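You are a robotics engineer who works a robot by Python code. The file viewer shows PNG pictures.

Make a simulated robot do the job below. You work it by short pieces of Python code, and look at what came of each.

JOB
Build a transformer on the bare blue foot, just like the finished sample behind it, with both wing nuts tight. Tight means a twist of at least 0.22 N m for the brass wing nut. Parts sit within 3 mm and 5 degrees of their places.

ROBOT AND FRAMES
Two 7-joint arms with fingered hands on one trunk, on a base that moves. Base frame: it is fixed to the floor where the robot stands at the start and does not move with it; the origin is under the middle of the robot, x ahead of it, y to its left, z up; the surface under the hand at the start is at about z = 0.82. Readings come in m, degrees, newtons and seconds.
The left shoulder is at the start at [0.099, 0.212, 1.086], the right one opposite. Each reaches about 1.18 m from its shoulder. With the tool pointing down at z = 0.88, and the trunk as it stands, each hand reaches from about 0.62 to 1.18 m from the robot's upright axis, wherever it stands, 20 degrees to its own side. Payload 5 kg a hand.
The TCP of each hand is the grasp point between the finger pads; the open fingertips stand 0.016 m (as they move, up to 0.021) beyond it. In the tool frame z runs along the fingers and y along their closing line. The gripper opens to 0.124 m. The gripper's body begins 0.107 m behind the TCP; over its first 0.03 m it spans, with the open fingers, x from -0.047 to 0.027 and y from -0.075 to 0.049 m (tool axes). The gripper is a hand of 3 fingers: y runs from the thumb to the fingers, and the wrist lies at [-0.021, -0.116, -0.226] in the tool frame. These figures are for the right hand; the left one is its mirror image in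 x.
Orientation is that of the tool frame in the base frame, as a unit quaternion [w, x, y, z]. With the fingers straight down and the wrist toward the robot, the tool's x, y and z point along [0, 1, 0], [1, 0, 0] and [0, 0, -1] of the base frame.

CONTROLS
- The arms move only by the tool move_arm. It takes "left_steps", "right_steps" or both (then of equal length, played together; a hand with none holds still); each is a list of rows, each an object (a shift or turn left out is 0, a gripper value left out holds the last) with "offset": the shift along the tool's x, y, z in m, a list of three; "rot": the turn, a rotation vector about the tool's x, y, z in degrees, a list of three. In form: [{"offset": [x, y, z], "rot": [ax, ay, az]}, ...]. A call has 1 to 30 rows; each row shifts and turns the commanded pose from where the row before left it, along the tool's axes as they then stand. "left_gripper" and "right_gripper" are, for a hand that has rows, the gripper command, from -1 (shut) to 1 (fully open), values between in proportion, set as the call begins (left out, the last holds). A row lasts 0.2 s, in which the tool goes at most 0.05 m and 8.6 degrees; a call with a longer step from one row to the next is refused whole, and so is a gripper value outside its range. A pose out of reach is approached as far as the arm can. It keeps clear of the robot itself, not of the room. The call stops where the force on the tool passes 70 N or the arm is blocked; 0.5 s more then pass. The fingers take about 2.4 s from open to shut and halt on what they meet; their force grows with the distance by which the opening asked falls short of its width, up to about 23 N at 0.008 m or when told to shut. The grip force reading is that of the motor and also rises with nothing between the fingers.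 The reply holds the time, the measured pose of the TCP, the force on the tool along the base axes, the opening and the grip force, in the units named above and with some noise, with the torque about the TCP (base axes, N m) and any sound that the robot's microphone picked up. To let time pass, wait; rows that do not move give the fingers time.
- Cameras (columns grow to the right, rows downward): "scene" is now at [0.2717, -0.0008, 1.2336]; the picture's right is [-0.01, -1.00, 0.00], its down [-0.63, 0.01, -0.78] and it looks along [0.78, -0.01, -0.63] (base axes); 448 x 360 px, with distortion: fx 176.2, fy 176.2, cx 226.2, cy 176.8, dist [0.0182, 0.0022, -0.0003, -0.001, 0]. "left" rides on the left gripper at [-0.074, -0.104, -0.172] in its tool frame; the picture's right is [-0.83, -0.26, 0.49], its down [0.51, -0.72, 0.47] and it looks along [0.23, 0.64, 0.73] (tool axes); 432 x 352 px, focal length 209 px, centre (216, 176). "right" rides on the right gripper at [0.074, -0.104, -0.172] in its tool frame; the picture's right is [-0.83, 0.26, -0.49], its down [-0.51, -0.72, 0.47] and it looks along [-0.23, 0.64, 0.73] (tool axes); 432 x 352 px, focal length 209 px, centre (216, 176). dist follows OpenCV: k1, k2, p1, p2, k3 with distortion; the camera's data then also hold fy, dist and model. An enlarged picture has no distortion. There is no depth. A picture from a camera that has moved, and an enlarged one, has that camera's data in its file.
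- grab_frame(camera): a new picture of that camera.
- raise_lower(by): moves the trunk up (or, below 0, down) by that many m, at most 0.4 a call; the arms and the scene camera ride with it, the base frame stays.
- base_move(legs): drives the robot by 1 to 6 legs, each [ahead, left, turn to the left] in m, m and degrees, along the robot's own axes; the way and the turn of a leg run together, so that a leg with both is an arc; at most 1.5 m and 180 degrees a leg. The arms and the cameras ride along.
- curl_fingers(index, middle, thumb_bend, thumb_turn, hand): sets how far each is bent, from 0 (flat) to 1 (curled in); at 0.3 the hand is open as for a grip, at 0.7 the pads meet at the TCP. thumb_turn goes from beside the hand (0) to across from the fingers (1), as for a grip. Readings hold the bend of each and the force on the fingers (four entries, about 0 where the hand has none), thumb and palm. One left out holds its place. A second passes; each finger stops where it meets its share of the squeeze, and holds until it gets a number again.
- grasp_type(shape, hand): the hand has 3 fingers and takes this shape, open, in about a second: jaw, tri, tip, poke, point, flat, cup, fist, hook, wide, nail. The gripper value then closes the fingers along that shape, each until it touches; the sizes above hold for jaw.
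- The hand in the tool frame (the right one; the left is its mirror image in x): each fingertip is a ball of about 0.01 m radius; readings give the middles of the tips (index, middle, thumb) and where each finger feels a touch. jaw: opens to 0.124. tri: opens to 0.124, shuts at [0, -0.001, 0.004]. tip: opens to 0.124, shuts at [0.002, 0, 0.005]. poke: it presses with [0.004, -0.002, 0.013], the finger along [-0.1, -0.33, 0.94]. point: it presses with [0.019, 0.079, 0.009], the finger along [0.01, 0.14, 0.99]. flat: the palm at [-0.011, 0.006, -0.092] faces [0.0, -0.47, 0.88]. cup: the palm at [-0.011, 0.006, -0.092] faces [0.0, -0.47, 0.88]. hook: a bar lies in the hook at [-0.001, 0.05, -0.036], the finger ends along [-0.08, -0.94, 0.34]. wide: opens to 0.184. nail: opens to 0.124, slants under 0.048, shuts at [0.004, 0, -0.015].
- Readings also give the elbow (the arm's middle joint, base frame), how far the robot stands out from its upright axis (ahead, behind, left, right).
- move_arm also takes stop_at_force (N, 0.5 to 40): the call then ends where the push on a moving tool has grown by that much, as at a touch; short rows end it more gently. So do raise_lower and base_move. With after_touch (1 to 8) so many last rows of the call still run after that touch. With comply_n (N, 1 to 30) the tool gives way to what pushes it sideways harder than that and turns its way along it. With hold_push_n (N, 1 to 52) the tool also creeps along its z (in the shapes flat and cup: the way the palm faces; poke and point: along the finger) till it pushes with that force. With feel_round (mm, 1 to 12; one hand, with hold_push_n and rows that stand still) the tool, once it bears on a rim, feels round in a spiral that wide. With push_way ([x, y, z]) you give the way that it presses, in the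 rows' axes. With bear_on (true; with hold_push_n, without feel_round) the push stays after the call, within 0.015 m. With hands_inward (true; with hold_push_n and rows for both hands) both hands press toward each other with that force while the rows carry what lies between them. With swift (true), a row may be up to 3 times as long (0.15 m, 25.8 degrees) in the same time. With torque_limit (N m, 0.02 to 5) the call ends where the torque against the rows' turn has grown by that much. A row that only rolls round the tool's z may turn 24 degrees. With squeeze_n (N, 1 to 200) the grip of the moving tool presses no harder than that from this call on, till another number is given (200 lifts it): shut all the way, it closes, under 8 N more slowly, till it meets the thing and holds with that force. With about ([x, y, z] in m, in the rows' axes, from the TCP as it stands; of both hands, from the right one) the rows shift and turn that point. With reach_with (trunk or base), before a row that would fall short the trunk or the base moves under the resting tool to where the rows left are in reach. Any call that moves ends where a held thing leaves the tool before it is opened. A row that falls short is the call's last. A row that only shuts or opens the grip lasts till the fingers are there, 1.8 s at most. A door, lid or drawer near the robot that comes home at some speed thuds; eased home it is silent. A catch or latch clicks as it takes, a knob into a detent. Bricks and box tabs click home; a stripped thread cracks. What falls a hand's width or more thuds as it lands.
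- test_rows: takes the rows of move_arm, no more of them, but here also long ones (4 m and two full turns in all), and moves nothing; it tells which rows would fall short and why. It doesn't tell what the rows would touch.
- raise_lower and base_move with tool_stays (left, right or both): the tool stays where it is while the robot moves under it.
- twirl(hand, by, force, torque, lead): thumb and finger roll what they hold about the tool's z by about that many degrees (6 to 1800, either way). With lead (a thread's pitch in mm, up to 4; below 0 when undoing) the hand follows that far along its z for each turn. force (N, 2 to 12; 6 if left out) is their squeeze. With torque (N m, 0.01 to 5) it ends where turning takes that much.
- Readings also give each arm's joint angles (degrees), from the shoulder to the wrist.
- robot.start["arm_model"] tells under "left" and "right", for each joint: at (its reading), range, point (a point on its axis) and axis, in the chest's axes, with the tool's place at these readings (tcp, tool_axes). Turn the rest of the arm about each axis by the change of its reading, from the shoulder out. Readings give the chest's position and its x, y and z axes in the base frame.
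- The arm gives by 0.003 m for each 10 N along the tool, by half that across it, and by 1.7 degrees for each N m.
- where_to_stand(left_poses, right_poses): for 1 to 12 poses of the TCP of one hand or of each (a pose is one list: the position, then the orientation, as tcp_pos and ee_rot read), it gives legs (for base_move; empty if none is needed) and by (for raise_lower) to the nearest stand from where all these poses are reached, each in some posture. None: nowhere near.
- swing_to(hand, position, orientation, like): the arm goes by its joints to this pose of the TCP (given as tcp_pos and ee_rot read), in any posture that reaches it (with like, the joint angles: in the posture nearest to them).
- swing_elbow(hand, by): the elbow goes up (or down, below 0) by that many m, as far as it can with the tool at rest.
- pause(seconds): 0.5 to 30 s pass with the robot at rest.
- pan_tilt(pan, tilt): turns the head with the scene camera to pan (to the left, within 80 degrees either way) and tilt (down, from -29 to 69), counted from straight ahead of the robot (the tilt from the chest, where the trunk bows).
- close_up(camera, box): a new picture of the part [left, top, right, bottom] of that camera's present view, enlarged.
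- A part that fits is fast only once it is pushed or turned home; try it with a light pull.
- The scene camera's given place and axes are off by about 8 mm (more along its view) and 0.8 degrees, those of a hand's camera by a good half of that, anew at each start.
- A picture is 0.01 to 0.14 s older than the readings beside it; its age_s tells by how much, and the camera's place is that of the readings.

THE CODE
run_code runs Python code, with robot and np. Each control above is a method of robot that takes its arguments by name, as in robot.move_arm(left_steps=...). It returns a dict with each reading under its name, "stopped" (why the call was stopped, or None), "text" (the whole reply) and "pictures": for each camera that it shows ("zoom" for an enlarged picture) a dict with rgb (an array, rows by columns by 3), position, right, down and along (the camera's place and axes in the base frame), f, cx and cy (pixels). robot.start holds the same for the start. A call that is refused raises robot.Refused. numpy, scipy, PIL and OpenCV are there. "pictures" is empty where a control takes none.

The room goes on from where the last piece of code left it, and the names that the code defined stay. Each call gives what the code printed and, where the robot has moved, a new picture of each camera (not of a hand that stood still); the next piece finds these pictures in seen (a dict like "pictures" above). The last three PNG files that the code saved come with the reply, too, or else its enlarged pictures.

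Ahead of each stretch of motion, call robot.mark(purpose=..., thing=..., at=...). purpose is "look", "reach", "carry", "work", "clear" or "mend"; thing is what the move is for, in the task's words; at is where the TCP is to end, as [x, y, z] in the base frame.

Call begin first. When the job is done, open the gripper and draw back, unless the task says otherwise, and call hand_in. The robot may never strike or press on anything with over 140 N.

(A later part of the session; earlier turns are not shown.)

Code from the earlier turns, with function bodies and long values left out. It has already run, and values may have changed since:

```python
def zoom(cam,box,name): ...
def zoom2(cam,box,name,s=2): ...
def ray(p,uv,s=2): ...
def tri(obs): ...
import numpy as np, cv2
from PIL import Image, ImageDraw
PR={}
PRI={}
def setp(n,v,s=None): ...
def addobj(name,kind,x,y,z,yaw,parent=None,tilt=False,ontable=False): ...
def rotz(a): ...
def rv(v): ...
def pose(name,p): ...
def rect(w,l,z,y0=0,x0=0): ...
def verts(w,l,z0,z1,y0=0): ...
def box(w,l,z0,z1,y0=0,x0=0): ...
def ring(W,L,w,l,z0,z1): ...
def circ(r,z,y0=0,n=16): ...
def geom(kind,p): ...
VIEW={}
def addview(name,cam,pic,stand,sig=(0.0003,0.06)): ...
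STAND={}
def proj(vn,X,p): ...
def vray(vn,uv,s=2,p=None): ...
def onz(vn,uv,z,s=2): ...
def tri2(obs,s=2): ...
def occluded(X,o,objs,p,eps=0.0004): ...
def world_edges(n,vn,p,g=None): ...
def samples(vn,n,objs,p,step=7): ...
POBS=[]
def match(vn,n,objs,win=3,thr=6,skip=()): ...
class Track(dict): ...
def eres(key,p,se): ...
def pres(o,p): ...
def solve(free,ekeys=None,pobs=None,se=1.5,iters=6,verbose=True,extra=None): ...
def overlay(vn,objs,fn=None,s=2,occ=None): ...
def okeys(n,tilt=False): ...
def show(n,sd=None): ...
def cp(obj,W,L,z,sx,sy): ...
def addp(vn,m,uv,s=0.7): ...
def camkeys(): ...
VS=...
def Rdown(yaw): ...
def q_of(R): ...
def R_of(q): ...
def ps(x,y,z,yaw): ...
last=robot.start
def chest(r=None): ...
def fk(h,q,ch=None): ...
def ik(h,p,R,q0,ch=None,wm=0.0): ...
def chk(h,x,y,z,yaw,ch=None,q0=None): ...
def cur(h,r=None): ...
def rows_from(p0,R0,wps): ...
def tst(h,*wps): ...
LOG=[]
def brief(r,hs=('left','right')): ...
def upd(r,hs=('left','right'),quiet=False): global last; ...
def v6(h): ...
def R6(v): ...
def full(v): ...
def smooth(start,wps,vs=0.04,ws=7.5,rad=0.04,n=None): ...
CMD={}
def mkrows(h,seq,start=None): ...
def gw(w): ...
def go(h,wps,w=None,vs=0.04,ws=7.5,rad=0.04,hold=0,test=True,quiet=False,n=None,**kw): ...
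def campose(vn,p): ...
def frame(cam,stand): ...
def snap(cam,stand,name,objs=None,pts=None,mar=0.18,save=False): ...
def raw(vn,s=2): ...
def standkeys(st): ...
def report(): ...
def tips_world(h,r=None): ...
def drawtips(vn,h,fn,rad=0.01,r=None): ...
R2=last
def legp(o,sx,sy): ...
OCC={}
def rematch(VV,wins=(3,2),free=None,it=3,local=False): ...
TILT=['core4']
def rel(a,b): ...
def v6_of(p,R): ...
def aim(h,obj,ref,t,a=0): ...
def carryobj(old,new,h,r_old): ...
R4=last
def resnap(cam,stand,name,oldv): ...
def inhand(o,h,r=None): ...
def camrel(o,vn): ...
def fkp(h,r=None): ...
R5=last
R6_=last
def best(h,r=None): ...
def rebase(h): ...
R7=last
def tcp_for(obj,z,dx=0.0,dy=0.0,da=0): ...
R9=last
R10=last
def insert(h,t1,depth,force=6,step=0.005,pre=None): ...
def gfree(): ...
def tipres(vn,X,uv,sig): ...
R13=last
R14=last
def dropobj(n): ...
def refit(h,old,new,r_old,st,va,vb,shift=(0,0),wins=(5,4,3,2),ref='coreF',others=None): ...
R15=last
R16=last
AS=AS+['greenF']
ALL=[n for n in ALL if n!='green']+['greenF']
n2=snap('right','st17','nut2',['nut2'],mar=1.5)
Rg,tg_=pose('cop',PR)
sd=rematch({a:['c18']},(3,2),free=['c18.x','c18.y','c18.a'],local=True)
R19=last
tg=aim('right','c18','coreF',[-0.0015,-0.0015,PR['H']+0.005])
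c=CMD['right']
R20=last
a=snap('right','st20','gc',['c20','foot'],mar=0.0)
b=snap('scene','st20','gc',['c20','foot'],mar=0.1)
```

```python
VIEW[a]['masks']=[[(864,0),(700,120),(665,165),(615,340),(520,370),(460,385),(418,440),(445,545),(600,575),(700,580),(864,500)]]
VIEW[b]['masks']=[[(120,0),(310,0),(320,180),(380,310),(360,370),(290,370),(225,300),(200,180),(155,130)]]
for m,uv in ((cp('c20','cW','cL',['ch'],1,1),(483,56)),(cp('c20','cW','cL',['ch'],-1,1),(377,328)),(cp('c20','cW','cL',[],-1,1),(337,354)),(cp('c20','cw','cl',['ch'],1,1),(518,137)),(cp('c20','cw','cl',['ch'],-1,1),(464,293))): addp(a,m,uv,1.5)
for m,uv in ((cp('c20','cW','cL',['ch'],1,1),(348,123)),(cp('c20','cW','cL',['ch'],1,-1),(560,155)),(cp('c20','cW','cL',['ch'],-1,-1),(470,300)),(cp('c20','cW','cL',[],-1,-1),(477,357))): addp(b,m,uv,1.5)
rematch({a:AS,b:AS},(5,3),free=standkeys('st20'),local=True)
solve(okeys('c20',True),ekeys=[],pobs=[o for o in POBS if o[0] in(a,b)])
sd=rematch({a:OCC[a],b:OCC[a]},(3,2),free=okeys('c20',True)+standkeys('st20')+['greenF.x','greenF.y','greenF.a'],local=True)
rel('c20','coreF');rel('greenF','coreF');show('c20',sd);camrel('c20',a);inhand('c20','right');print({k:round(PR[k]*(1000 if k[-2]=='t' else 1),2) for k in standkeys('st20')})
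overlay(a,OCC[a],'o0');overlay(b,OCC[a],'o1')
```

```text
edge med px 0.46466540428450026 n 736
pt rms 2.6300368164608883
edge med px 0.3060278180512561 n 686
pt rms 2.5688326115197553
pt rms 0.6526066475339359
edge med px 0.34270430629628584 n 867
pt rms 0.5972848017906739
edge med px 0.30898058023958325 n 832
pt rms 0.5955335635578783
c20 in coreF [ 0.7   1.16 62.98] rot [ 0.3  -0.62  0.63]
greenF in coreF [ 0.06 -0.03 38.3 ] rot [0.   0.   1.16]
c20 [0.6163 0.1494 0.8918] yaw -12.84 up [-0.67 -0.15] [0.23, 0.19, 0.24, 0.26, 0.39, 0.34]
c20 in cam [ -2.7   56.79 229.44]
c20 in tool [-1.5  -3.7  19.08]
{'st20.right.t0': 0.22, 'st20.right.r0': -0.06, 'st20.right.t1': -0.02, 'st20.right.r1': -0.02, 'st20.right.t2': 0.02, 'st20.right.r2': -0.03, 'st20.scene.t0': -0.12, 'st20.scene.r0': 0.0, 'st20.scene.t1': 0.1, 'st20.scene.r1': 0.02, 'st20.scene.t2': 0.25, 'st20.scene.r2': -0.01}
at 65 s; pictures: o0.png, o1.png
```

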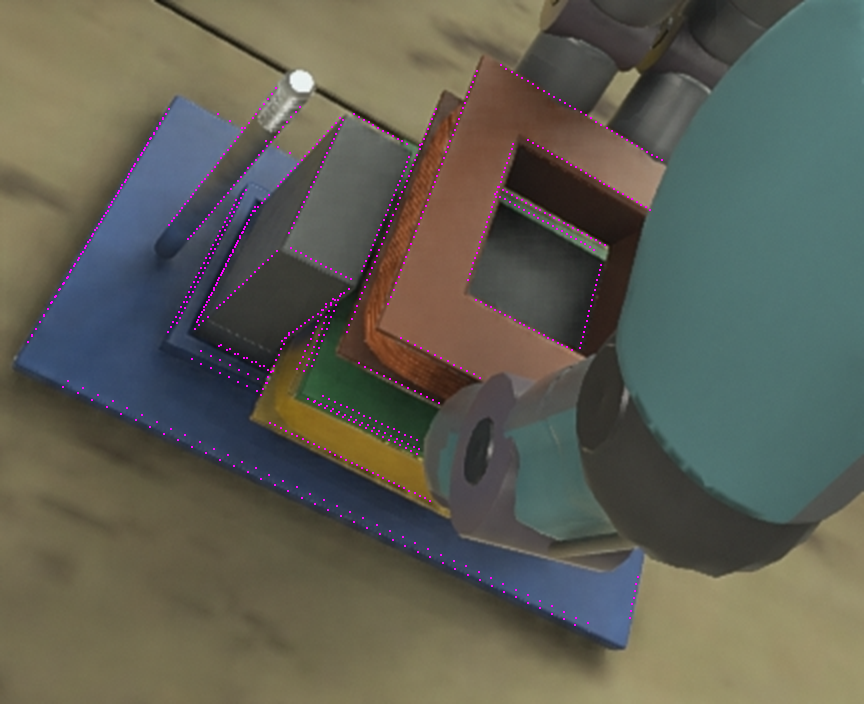

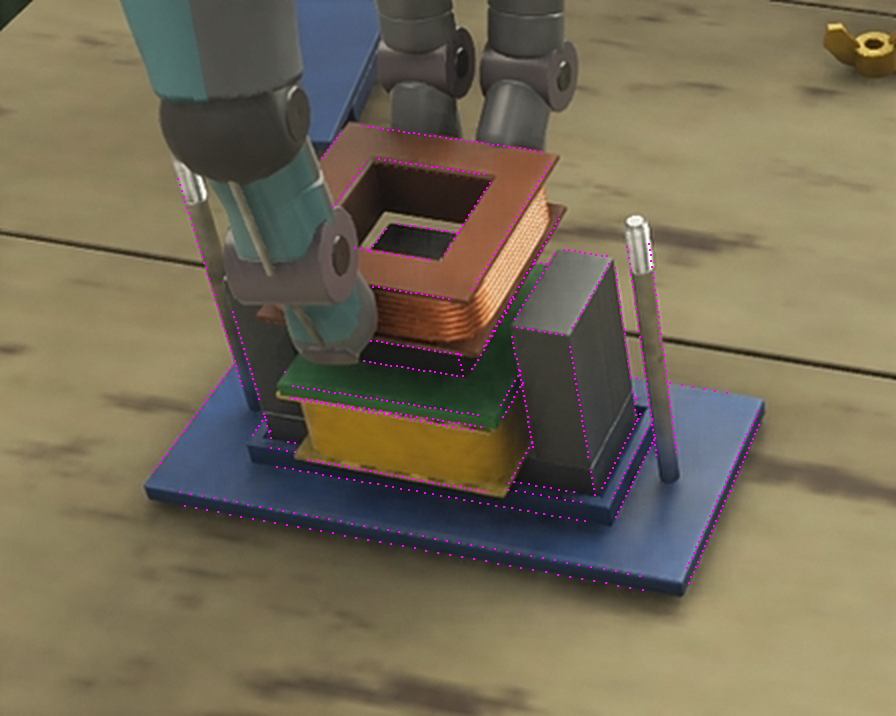

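```python
t1=aim('right','c20','coreF',[0,0.0002,0.0632]);print(t1-CMD['right'])
z0=best('right')[2]
r=insert('right',t1,0.0235,6);print('went',z0-best('right')[2])
a,b=refit('right','c20','c21',R20,'st21',a,b,(12,48));R21=last
```

```text
[-0.0007 -0.0008  0.0002 -0.6338 -0.1465  0.6705]
t 66.5 stopped: None
  right [0.6198 0.1479 0.8903] yaw -13.90 tilt [-0.5 -0.1] F [-2.7, 1.7, 0.1] M [-0.02, 0.04, 0.02] w 0.0532 g 16.0 ff [9.0, 5.4, 0.1, 0.0, 17.3, 0.0]
     tips [[0.009, 0.0339, 0.0047], [-0.0158, 0.0335, 0.0034], [-0.0003, -0.0405, 0.0038]] q [141.1, 12.3, -102.4, 106.8, -113.1, 88.9, -70.2]
  extra {'right_touch': [[0.0092, 0.025, 0.0034], [-0.016, 0.0268, 0.003], [0.0007, -0.0342, 0.0034]], "right joints allow a turn about the tool's z of": [280.0, -80.0]}
fk [0.6212 0.1474 0.8904] best [0.6207 0.1472 0.8899]
went 0.02077617147954869
edge med px 0.6937458120979257 n 729
edge med px 0.44969537764012724 n 710
edge med px 0.43034436386354685 n 850
edge med px 0.3930083880502719 n 820
c21 in coreF [ 0.25 -0.5  43.01] rot [0.32 0.24 0.13]
c21 in cam [ -2.98  56.92 229.07]
at 66 s; pictures: scene, right, o0.png, o1.png
```

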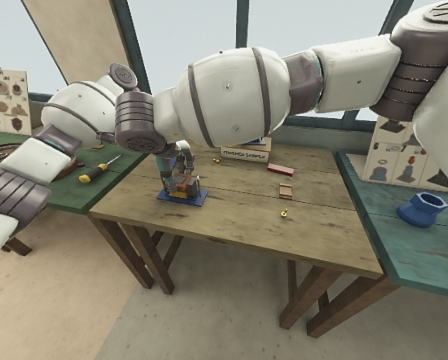

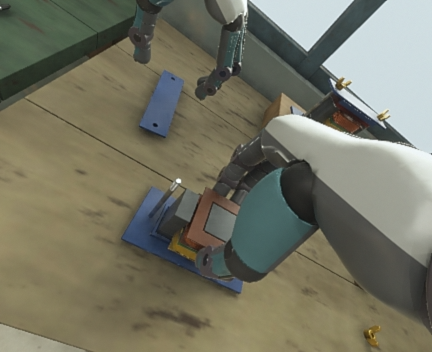

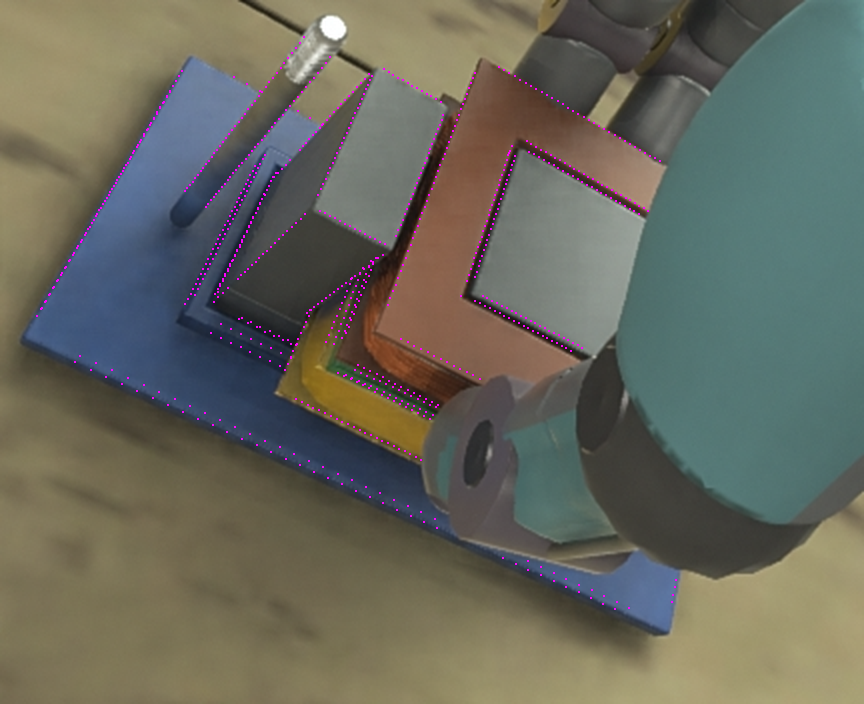

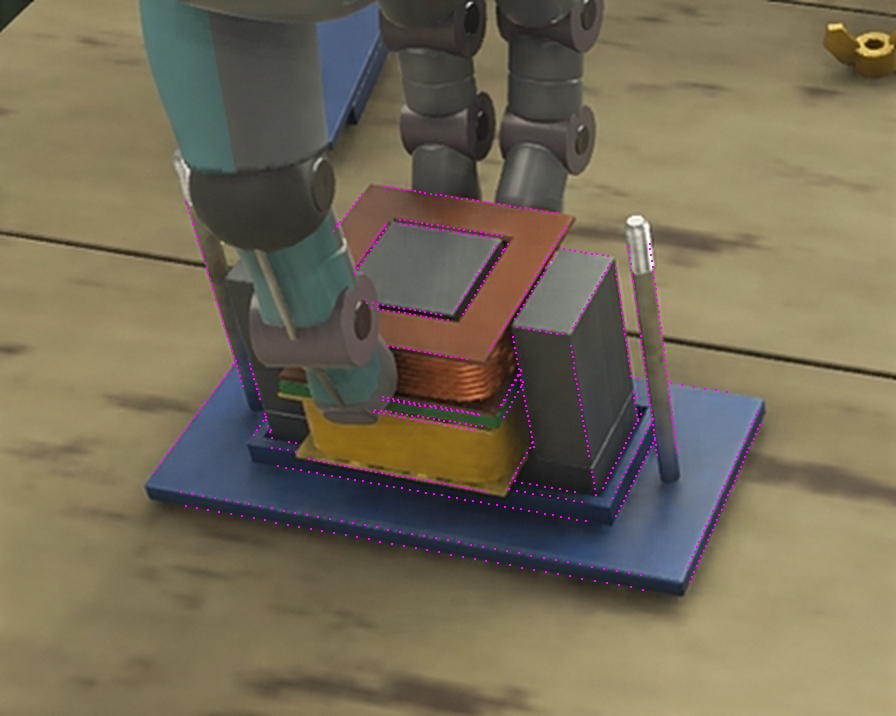

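```python
robot.mark(purpose='clear',thing='copper coil',at=[0.62,0.148,0.955])
r=go('right',[CMD['right']],w=0.08,n=1,test=False,quiet=True)
c=CMD['right'];tg=tcp_for('bar',0.864,-0.003,-0.002)
robot.mark(purpose='reach',thing='red bar',at=tg[:3].tolist())
r=go('right',[np.r_[c[:2],0.965,c[3:]],(tg[0],tg[1],0.95,tg[3]),tg],w=0.058,vs=0.042,rad=0.04)
addobj('copF','cop',0,0,0.0428,0,parent='coreF');AS=AS+['copF'];ALL=[n for n in ALL if n!='cop']+['copF']
a=snap('right','st22','bar',['bar'],mar=0.2);b=snap('scene','st22','cf',AS,mar=0.1);b2=snap('scene','st22','bar',['bar'],mar=0.6)
overlay(a,['bar'],'o0');overlay(b,AS,'o1');drawtips(b2,'right','o2',0.009)
```

```text
t 71.8 stopped: None
  right [ 0.7506 -0.2087  0.8619] yaw -24.75 tilt [-0.12  0.19] F [-0.7, 0.0, 0.6] M [-0.02, -0.01, -0.02] w 0.0571 g 0.2 ff [0.0, 0.0, 0.0, 0.0, 0.1, 0.1]
     tips [[0.0092, 0.0382, 0.0047], [-0.0156, 0.0384, 0.0056], [-0.0004, -0.0408, 0.0037]] q [138.7, 45.6, -107.5, 105.1, -120.8, 77.2, -89.9]
  extra {"right joints allow a turn about the tool's z of": [290.0, -60.0]}
  cmd-meas mm [-1.  -0.5  2.1] [-0.07 -0.19 -0.12]
at 72 s; pictures: scene, right, o0.png, o1.png, o2.png
```

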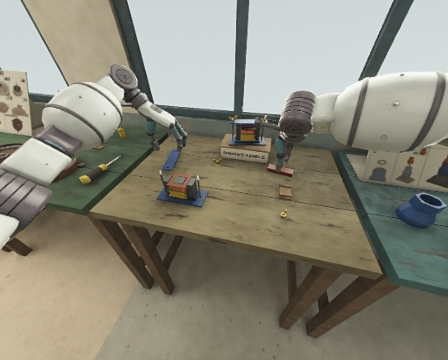

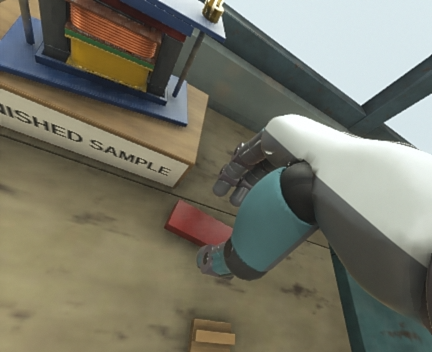

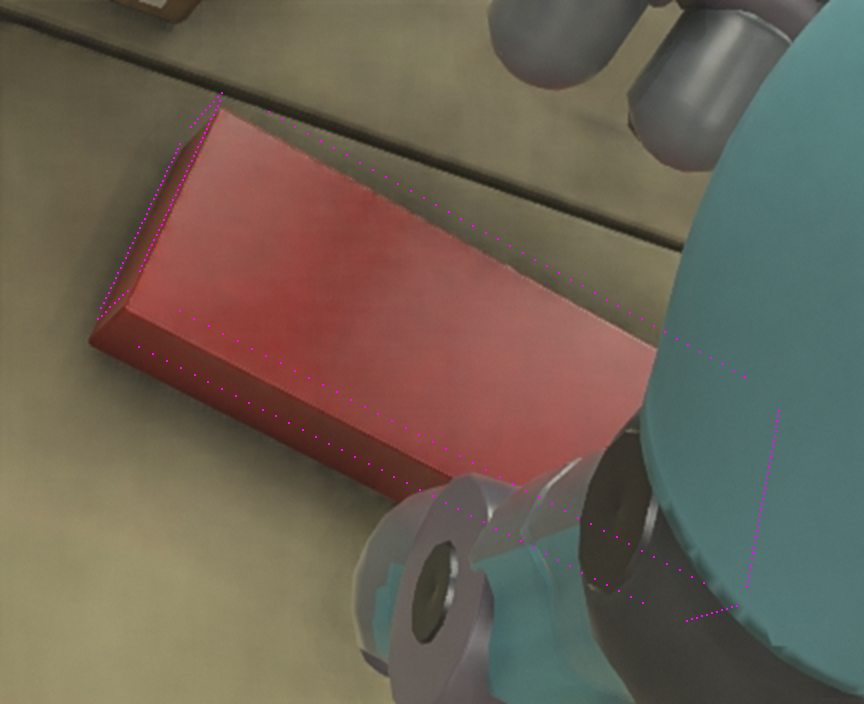

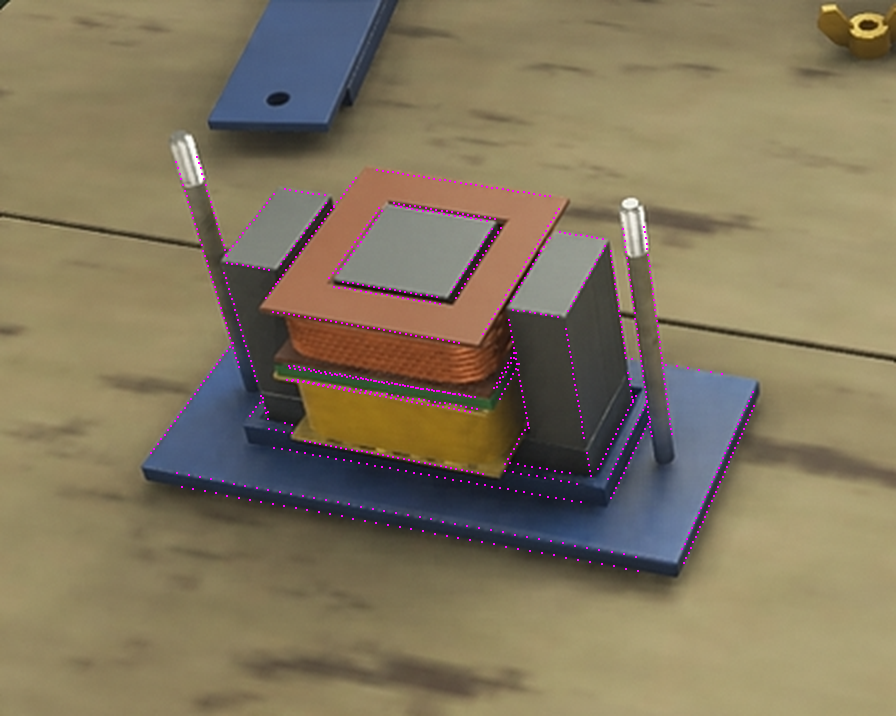

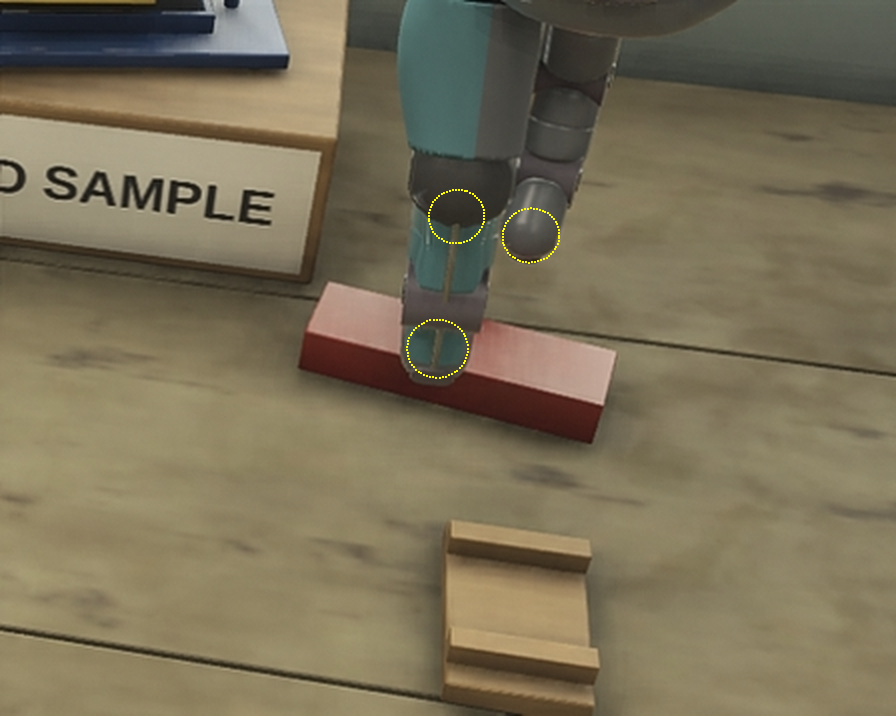

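```python
for m,uv in ((cp('bar','T','L',['bh'],1,1),(221,109)),(cp('bar','T','L',['bh'],-1,1),(127,305)),(cp('bar','T','L',[],-1,1),(88,343))): addp(a,m,uv,1.0)
VIEW[a]['masks']=[[(864,0),(720,140),(640,420),(570,460),(440,470),(350,580),(350,704),(864,704)]];AB=a
sv=snap('right','st22','S',['Sfoot'],mar=0.0)
print(last['right_tcp_pos'],fkp('right'))
overlay(sv,[n for n in ALL if n[0]=='S'],'o0');overlay(b2,['bar'],'o1')
```

```text
[0.7506, -0.2087, 0.8619] [ 0.75   -0.2088  0.8625]
at 72 s; pictures: o0.png, o1.png
```

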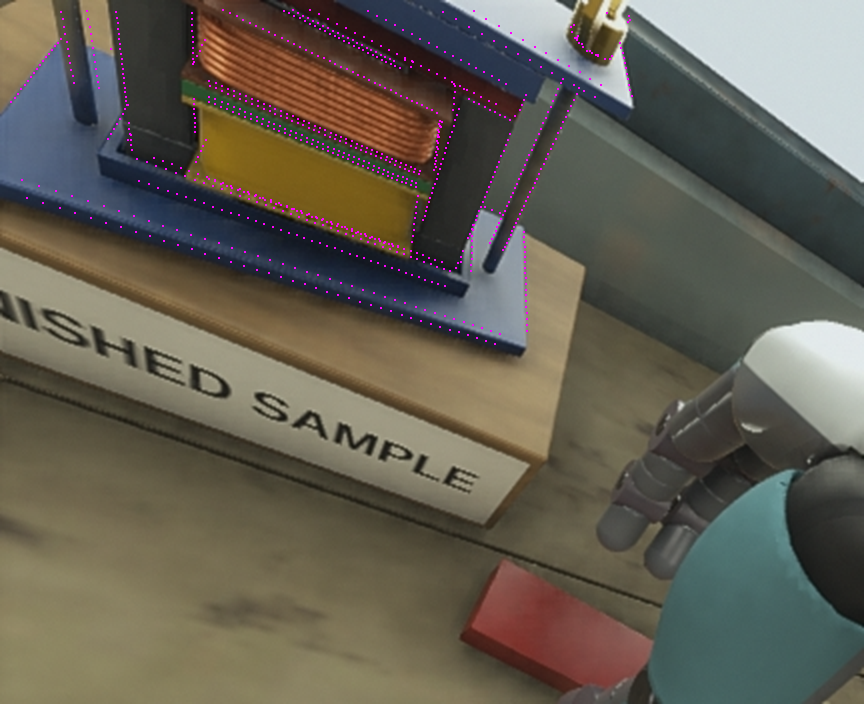

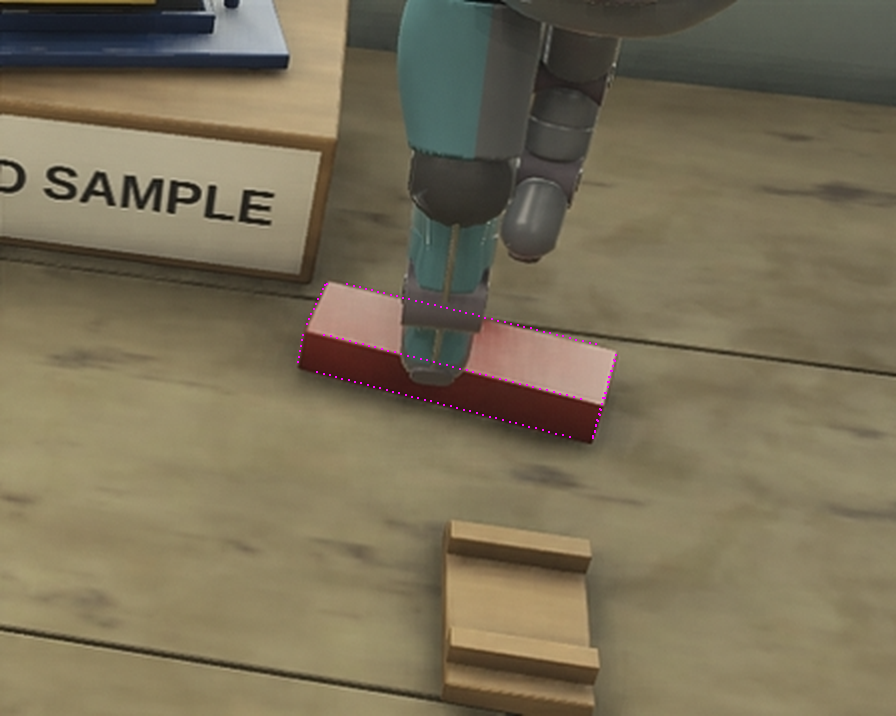

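```python
def widen(st,cam,t=0.002,r=0.25):
    for i in range(3): PRI[f'{st}.{cam}.t{i}']=(0,t);PRI[f'{st}.{cam}.r{i}']=(0,r)
def truetool(h,vn,r=None):
    "tool pose as its camera sees it"
    v=VIEW[vn];R,t=STAND[v['stand']+'.'+h]
    t0=t+R@np.array([PR[f'{h}.t{i}'] for i in range(3)]);R0=R@rv([PR[f'{h}.r{i}'] for i in range(3)])
    R1,t1=campose(vn,PR);Q=R1@R0.T;p,Rt=cur(h,r)
    return t1+Q@(p-t0),Q@Rt
widen('st22','right')
for m,uv in ((cp('Sfoot','fw','fl',['fh'],-1,-1),(525,349)),(cp('Sfoot','fw','fl',['fh'],1,-1),(523,229)),(cp('Sstrap','pw','pl',['lh','pt'],-1,-1),(634,108)),(cp('Sfoot','rw','rl',['fh','rh'],-1,1),(98,152))): addp(sv,m,uv,1.0)
solve(standkeys('st22'),ekeys=[],pobs=[o for o in POBS if o[0] in(a,sv)])
sd=rematch({a:['bar'],sv:['Sfoot','Sstrap']},(3,2),free=standkeys('st22'),local=True)
p,R=truetool('right',a);print(p,p-np.array(last['right_tcp_pos']),v6_of(p,R))
for st,vn,r_ in (('st12','st12_r_green',LOG[-0]),):pass
overlay(sv,[n for n in ALL if n[0]=='S'],'o0');overlay(a,['bar'],'o1')
```

```text
pt rms 0.6266853636001201
edge med px 0.2991158521028079 n 387
pt rms 0.7124516360217729
edge med px 0.27841323589105044 n 386
pt rms 0.726891800699014
[ 0.7533 -0.2095  0.8624] [ 0.0027 -0.0008  0.0005] [  0.7533  -0.2095   0.8624 -24.707    0.1778   0.16  ]
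at 72 s; pictures: o0.png, o1.png
```

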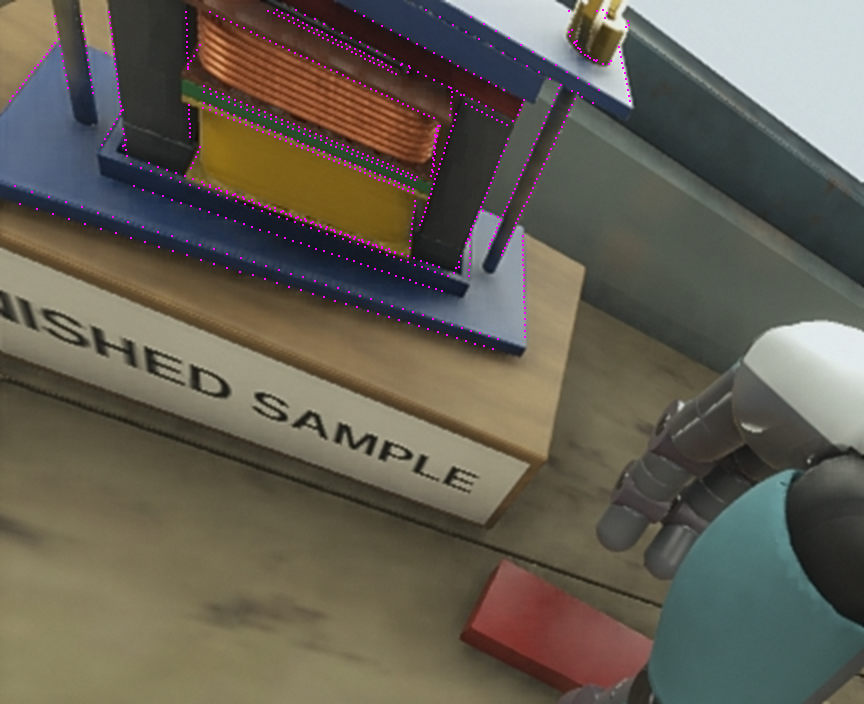

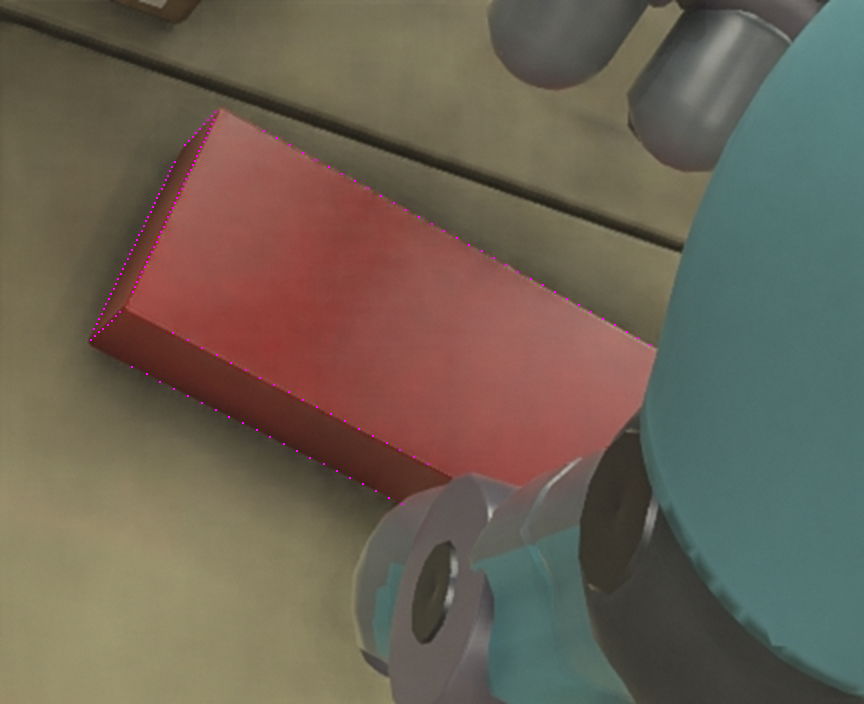

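```python
CMD['right']=v6_of(p,R)
tg=tcp_for('bar',0.8384,-0.003,0.0)
robot.mark(purpose='reach',thing='red bar',at=tg[:3].tolist())
r=go('right',[tg],vs=0.02)
r=go('right',[CMD['right']],w=0,n=1,test=False,squeeze_n=20)
a=snap('right','st23','bar',['bar'],mar=0.2);sv=snap('right','st23','S',['Sfoot'],mar=0.0);b2=snap('scene','st23','bar',['bar'],mar=0.6)
overlay(a,['bar'],'o0');overlay(b2,['bar'],'o1')
```

```text
t 73.0 stopped: None
  right [ 0.7457 -0.2079  0.8392] yaw -25.16 tilt [ 0.44 -0.26] F [0.1, -0.1, -0.3] M [0.02, 0.04, 0.04] w 0.0571 g 0.1 ff [0.0, 0.0, 0.0, 0.1, 0.0, 0.0]
     tips [[0.0092, 0.0382, 0.0047], [-0.0156, 0.0384, 0.0056], [-0.0004, -0.0408, 0.0037]] q [137.1, 45.7, -108.2, 106.2, -123.5, 77.2, -87.5]
  extra {"right joints allow a turn about the tool's z of": [290.0, -60.0]}
  cmd-meas mm [ 2.1 -0.5 -0.8] [0.34 0.26 0.44]
t 75.0 stopped: None
  right [ 0.7449 -0.2085  0.8387] yaw -25.16 tilt [ 0.4  -0.42] F [0.0, 0.5, 0.2] M [0.01, -0.07, -0.03] w 0.0287 g 20.0 ff [11.0, 5.3, 0.0, 0.1, 16.1, 0.0]
     tips [[0.008, 0.0246, 0.0049], [-0.0162, 0.0251, 0.0039], [-0.0004, -0.0219, 0.005]] q [137.1, 45.6, -108.3, 106.2, -123.6, 77.1, -87.4]
  extra {'left_mean force': [0.05, 0.17, 0.2], 'right_mean force': [0.01, 0.33, 0.08], 'right_touch': [[0.0078, 0.0184, 0.0047], [-0.0171, 0.0177, 0.0038], [0.0, -0.0126, 0.0036]], "right joints allow a turn about the tool's z of": [290.0, -60.0]}
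  cmd-meas mm [ 2.9  0.1 -0.3] [0.34 0.42 0.4 ]
at 75 s; pictures: scene, right, o0.png, o1.png
```

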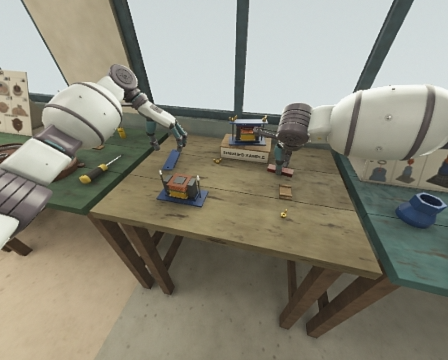

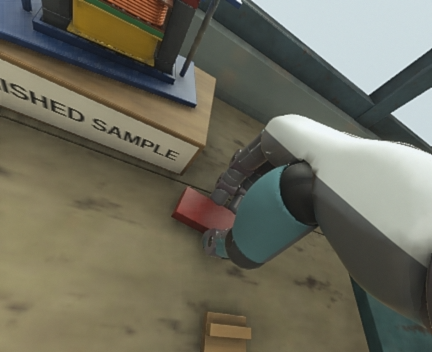

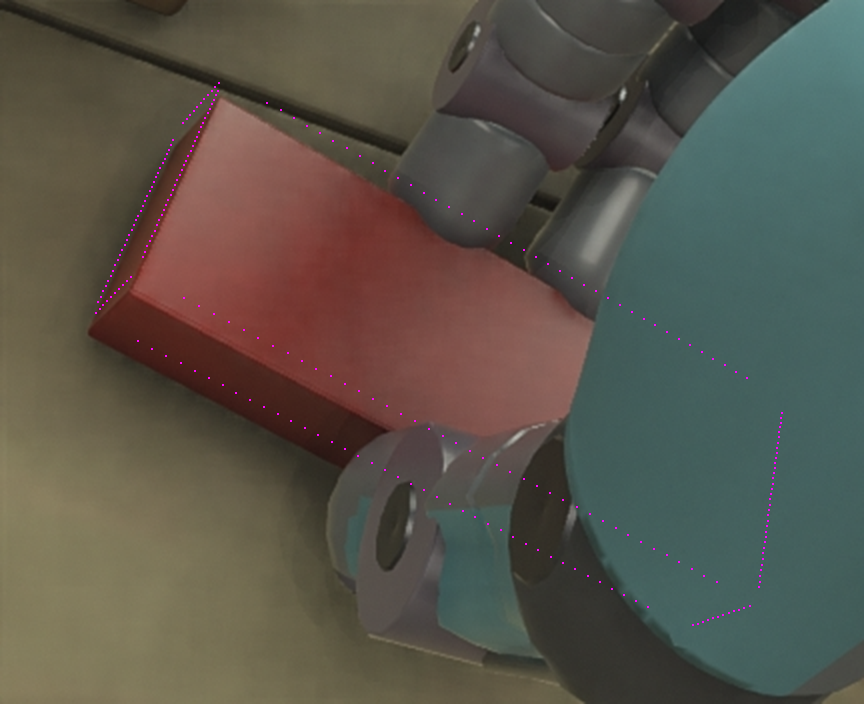

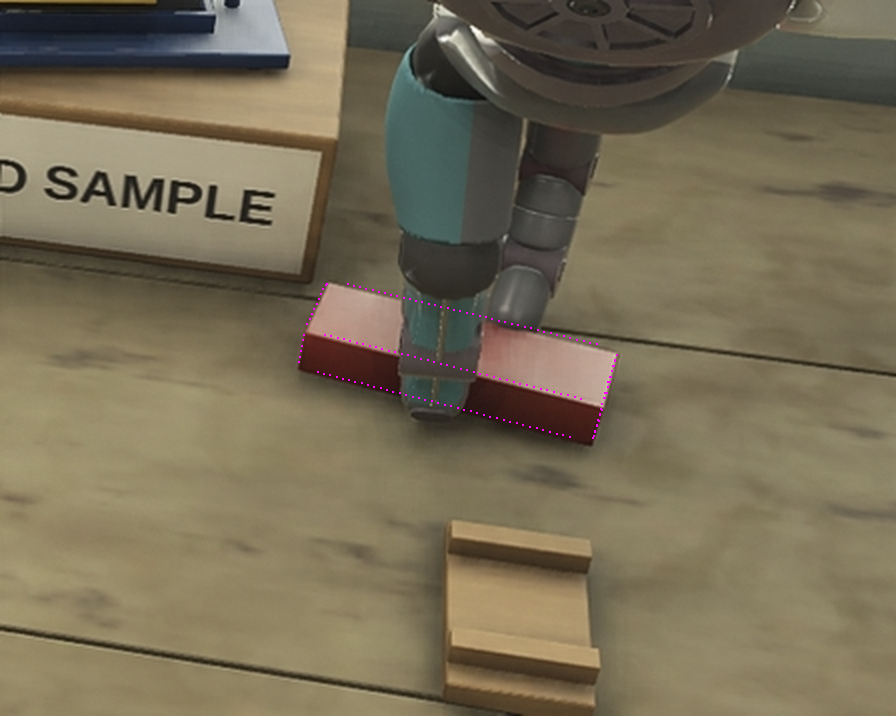

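```python
def camintool(h,st,r):
    p,R=cur(h,r);Rc,tc=STAND[f'{st}.{h}'];print(st,h,np.round(R.T@(tc-p)*1000,1),np.round(R.T@Rc[:,2],4),np.round(R.T@Rc[:,0],4))
for st,r_ in (('st13',R13),('st14',R14),('st15',R15),('st16',R16),('st19',R19),('st20',R20),('st21',R21),('st22',LOG[-3]),('st23',last)): camintool('right',st,r_)
for st,r_ in (('st2',R2),('st4',R4),('st5',R5),('st6',R6_),('st7',R7),('st9',R9),('st10',R10)): camintool('left',st,r_)
for st in ('st12','st13','st14','st15','st16','st17','st20','st21','st22'): print(st,[round(PR[k]*(1000 if k[-2]=='t' else 1),2) for k in sorted(standkeys(st+'.right'))])
```

```text
st13 right [  72.7 -104.3 -172.3] [-0.235   0.6421  0.7297] [-0.8293  0.2592 -0.4951]
st14 right [  72.1 -105.2 -170.6] [-0.2294  0.6411  0.7324] [-0.8309  0.2629 -0.4904]
st15 right [  73.5 -105.7 -172.1] [-0.2318  0.6409  0.7318] [-0.8302  0.2617 -0.4922]
st16 right [  74.6 -105.  -172.5] [-0.2317  0.6426  0.7303] [-0.8302  0.2606 -0.4927]
st19 right [  73.9 -106.5 -170.3] [-0.2307  0.6416  0.7315] [-0.8306  0.2616 -0.4915]
st20 right [  74.8 -104.7 -172.4] [-0.2304  0.64    0.733 ] [-0.8304  0.2635 -0.491 ]
st21 right [  74.3 -105.6 -172.3] [-0.2318  0.6405  0.7321] [-0.8305  0.2615 -0.4918]
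st22 right [  73.9 -105.5 -172.8] [-0.2327  0.6398  0.7324] [-0.8293  0.2628 -0.4931]
st23 right [  73.9 -103.8 -171.6] [-0.2319  0.6395  0.733 ] [-0.8302  0.2627 -0.4918]
st2 left [ -73.4 -106.4 -171.6] [0.2291 0.6422 0.7315] [-0.8307 -0.2629  0.4908]
st4 left [ -71.4 -105.6 -170.4] [0.2304 0.6408 0.7323] [-0.8313 -0.2616  0.4905]
st5 left [ -74.6 -105.1 -171.1] [0.2305 0.6414 0.7317] [-0.8298 -0.2631  0.4921]
st6 left [ -72.9 -104.9 -171.1] [0.2332 0.6407 0.7315] [-0.8286 -0.2627  0.4944]
st7 left [ -72.2 -104.2 -170.9] [0.2323 0.64   0.7324] [-0.8292 -0.2633  0.4931]
st9 left [ -74.  -105.4 -171.9] [0.2318 0.6421 0.7307] [-0.8294 -0.2621  0.4934]
st10 left [ -72.4 -103.4 -171.7] [0.2321 0.6395 0.7329] [-0.8301 -0.2625  0.492 ]
st12 [-0.02, -0.01, -0.02, 0.42, 0.01, -0.49]
st13 [0.01, 0.0, 0.0, 0.03, -0.1, 0.04]
st14 [0.18, -0.05, -0.03, -0.28, -1.13, 0.03]
st15 [0.05, -0.07, 0.0, -0.48, -0.42, 0.27]
st16 [0.11, -0.13, -0.06, -0.74, -0.38, 0.38]
st17 [-0.03, 0.06, -0.03, 0.36, 0.19, -0.23]
st20 [-0.06, -0.02, -0.03, 0.22, -0.02, 0.02]
st21 [0.05, -0.03, -0.05, -0.22, -0.91, -0.11]
st22 [-0.01, -0.01, -0.06, 0.6, -2.48, 1.34]
at 75 s; pictures: none, as the robot has not moved
```

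```python
widen('st23','right',0.003,0.1);widen('st22','right',0.003,0.1)
VIEW[a]['masks']=[[(864,0),(430,60),(385,190),(470,255),(600,320),(565,415),(430,415),(340,460),(320,560),(350,704),(864,704)]]
VIEW[b2]['masks']=[[(385,0),(620,0),(560,335),(485,335),(470,425),(395,425)]]
for m,uv in ((cp('bar','T','L',['bh'],1,1),(219,95)),(cp('bar','T','L',['bh'],-1,1),(131,291)),(cp('bar','T','L',[],-1,1),(88,333))): addp(a,m,uv,1.0)
solve(standkeys('st23'),ekeys=[],pobs=[o for o in POBS if o[0] in(a,)])
sd=rematch({a:['bar'],b2:['bar']},(4,3,2),free=standkeys('st23'),local=True)
p,R=truetool('right',a);print('bar only',p,p-np.array(last['right_tcp_pos']),{k:round(v*1000,2) for k,v in sd.items() if 'right.t' in k})
Ro,to=pose('bar',PR);print('in true tool',R.T@(to-p)*1000)
sd=rematch({a:['bar'],b2:['bar'],sv:['Sfoot']},(4,3,2),free=standkeys('st23'),local=True)
p,R=truetool('right',a);print('with sample',p,p-np.array(last['right_tcp_pos']))
for n in ('coreF','yelF','greenF','copF'): dropobj(n)
sd=solve([k for k in gfree() if k.split('.')[0] not in('coreF','yelF','greenF','copF')],iters=4)
p,R=truetool('right',a);print('global',p,p-np.array(last['right_tcp_pos']),PR['zt']);Ro,to=pose('bar',PR);print('in true tool',R.T@(to-p)*1000)
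print({k:round(PR[k],4) for k in camkeys() if k.count('.')==1})
for st in ('st12','st13','st14','st15','st16','st17','st19','st20','st21','st22','st23'): print(st,[round(PR[k]*(1000 if k[-2]=='t' else 1),2) for k in sorted(standkeys(st+'.right'))])
overlay(a,['bar'],'o0');drawtips(b2,'right','o1',0.009)
```

```text
pt rms 0.2522816476534691
edge med px 0.2827392649962507 n 130
pt rms 0.6409827147104017
edge med px 0.24234227619303172 n 131
pt rms 0.7679463113132841
edge med px 0.2413876868855153 n 131
pt rms 0.7792799637098563
bar only [ 0.7468 -0.2086  0.8405] [ 0.0019 -0.0001  0.0018] {'st23.right.t0': np.float64(0.41), 'st23.right.t1': np.float64(0.4), 'st23.right.t2': np.float64(0.88)}
in true tool [-2.2964  0.6828 19.0332]
edge med px 0.33899015534251614 n 301
pt rms 0.7712921224293633
edge med px 0.33053392647230373 n 303
pt rms 0.7704669465032911
edge med px 0.32986926248069426 n 302
pt rms 0.7708963429494805
with sample [ 0.7472 -0.209   0.8395] [ 0.0023 -0.0005  0.0008]
edge med px 0.24342093394490846 n 17388
pt rms 0.8896706987918983
global [ 0.7469 -0.209   0.8393] [ 0.002  -0.0005  0.0006] 0.8214442076095803
in true tool [-1.8998  0.5654 17.853 ]
{'scene.t0': -0.0028, 'scene.r0': -0.4584, 'scene.t1': -0.0074, 'scene.r1': -0.2112, 'scene.t2': -0.0054, 'scene.r2': -0.1019, 'scene.f': -0.0012, 'left.t0': 0.0046, 'left.r0': -0.0574, 'left.t1': 0.0012, 'left.r1': 0.1594, 'left.t2': 0.0001, 'left.r2': 0.208, 'left.f': -0.0044, 'right.t0': -0.0013, 'right.r0': 0.1761, 'right.t1': -0.0008, 'right.r1': -0.0508, 'right.t2': -0.0068, 'right.r2': 0.0169, 'right.f': 0.0}
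st12 [-0.05, -0.0, 0.02, 0.25, 0.2, -0.51]
st13 [0.01, -0.0, 0.0, 0.01, -0.05, 0.01]
st14 [0.13, -0.03, 0.0, -0.15, -0.66, 0.13]
st15 [-0.0, -0.06, 0.03, -0.12, -0.12, -0.01]
st16 [0.05, -0.12, -0.01, -0.45, 0.01, 0.12]
st17 [-0.05, 0.08, -0.03, 0.4, 0.26, -0.27]
st19 [0.0, -0.0, 0.0, 0.0, -0.0, 0.0]
st20 [-0.1, 0.01, -0.02, 0.38, 0.39, -0.09]
st21 [0.02, -0.02, -0.01, 0.04, -0.24, -0.26]
st22 [0.0, 0.0, -0.02, 0.5, -2.09, 1.36]
st23 [0.0, -0.0, -0.06, 0.43, -1.94, 0.79]
at 75 s; pictures: o0.png, o1.png
```

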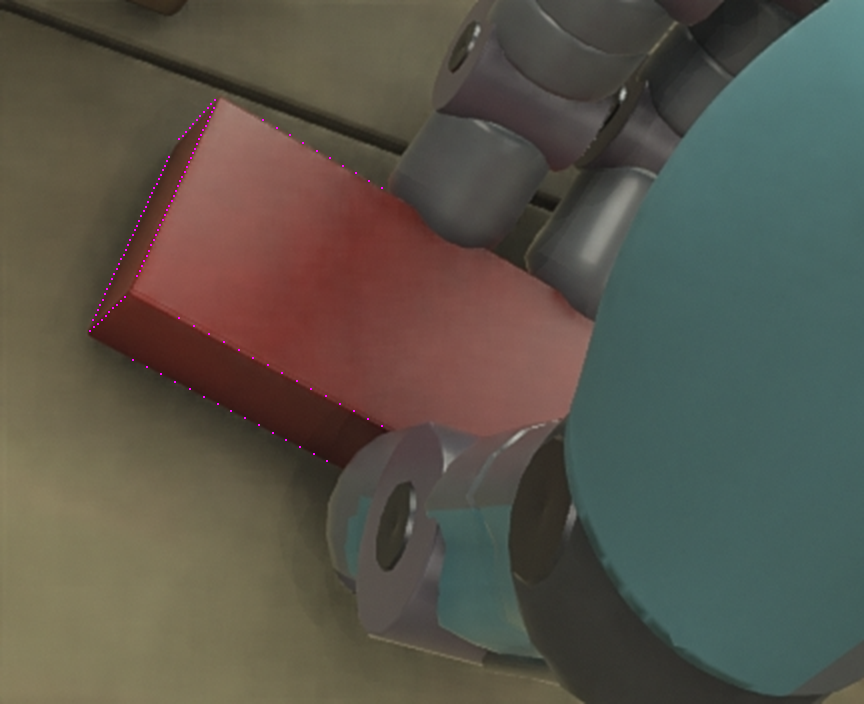

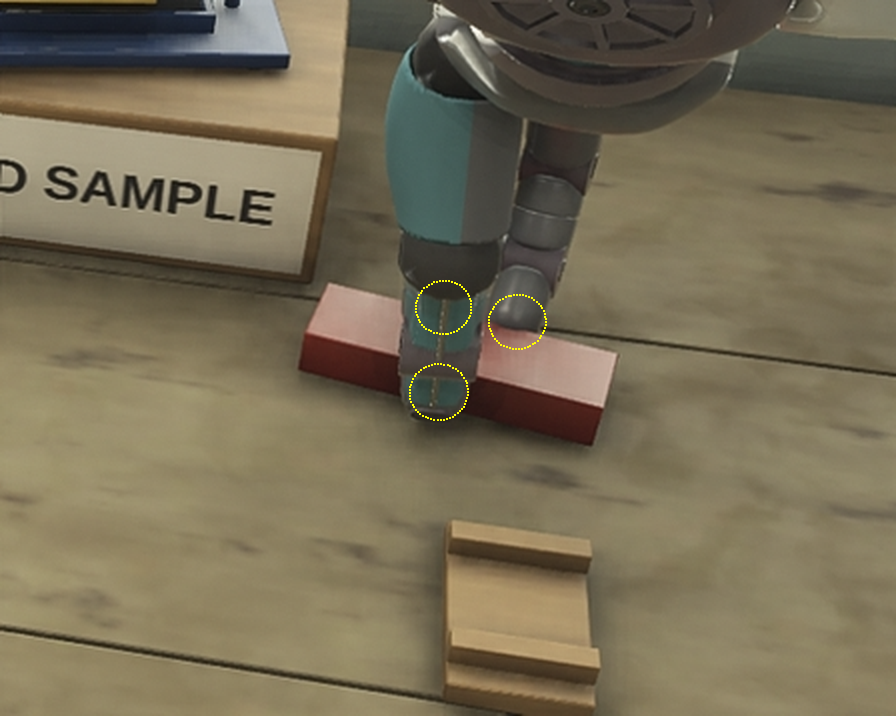

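```python
R23=last;A23=a;TT23=(p,R)
CMD['right']=v6_of(p,R);c=CMD['right'].copy();c[2]+=0.015
robot.mark(purpose='carry',thing='red bar',at=[0.616,0.151,0.909])
r=go('right',[c],n=3,test=False)
a=resnap('right','st24','bar',A23)
im=np.concatenate([VIEW[A23]['pic']['rgb'],VIEW[a]['pic']['rgb']],1);Image.fromarray(im).resize((1728,704),Image.LANCZOS).save('o0.png')
```

```text
t 76.1 stopped: None
  right [ 0.7465 -0.2075  0.8547] yaw -25.16 tilt [ 0.44 -0.26] F [-0.1, -0.3, -3.7] M [0.03, 0.02, 0.02] w 0.0286 g 19.7 ff [11.7, 5.8, 0.0, 0.0, 17.3, 0.0]
     tips [[0.008, 0.0246, 0.0049], [-0.0162, 0.0251, 0.0039], [-0.0004, -0.0219, 0.005]] q [139.3, 45.5, -108.7, 106.2, -121.7, 77.4, -88.1]
  extra {'right_touch': [[0.0081, 0.0182, 0.0051], [-0.0168, 0.0176, 0.0039], [-0.0005, -0.0145, 0.0034]], "right joints allow a turn about the tool's z of": [290.0, -60.0]}
  cmd-meas mm [ 0.4 -1.5 -0.4] [ 0.05 -0.19  0.06]
at 76 s; pictures: scene, right, o0.png
```

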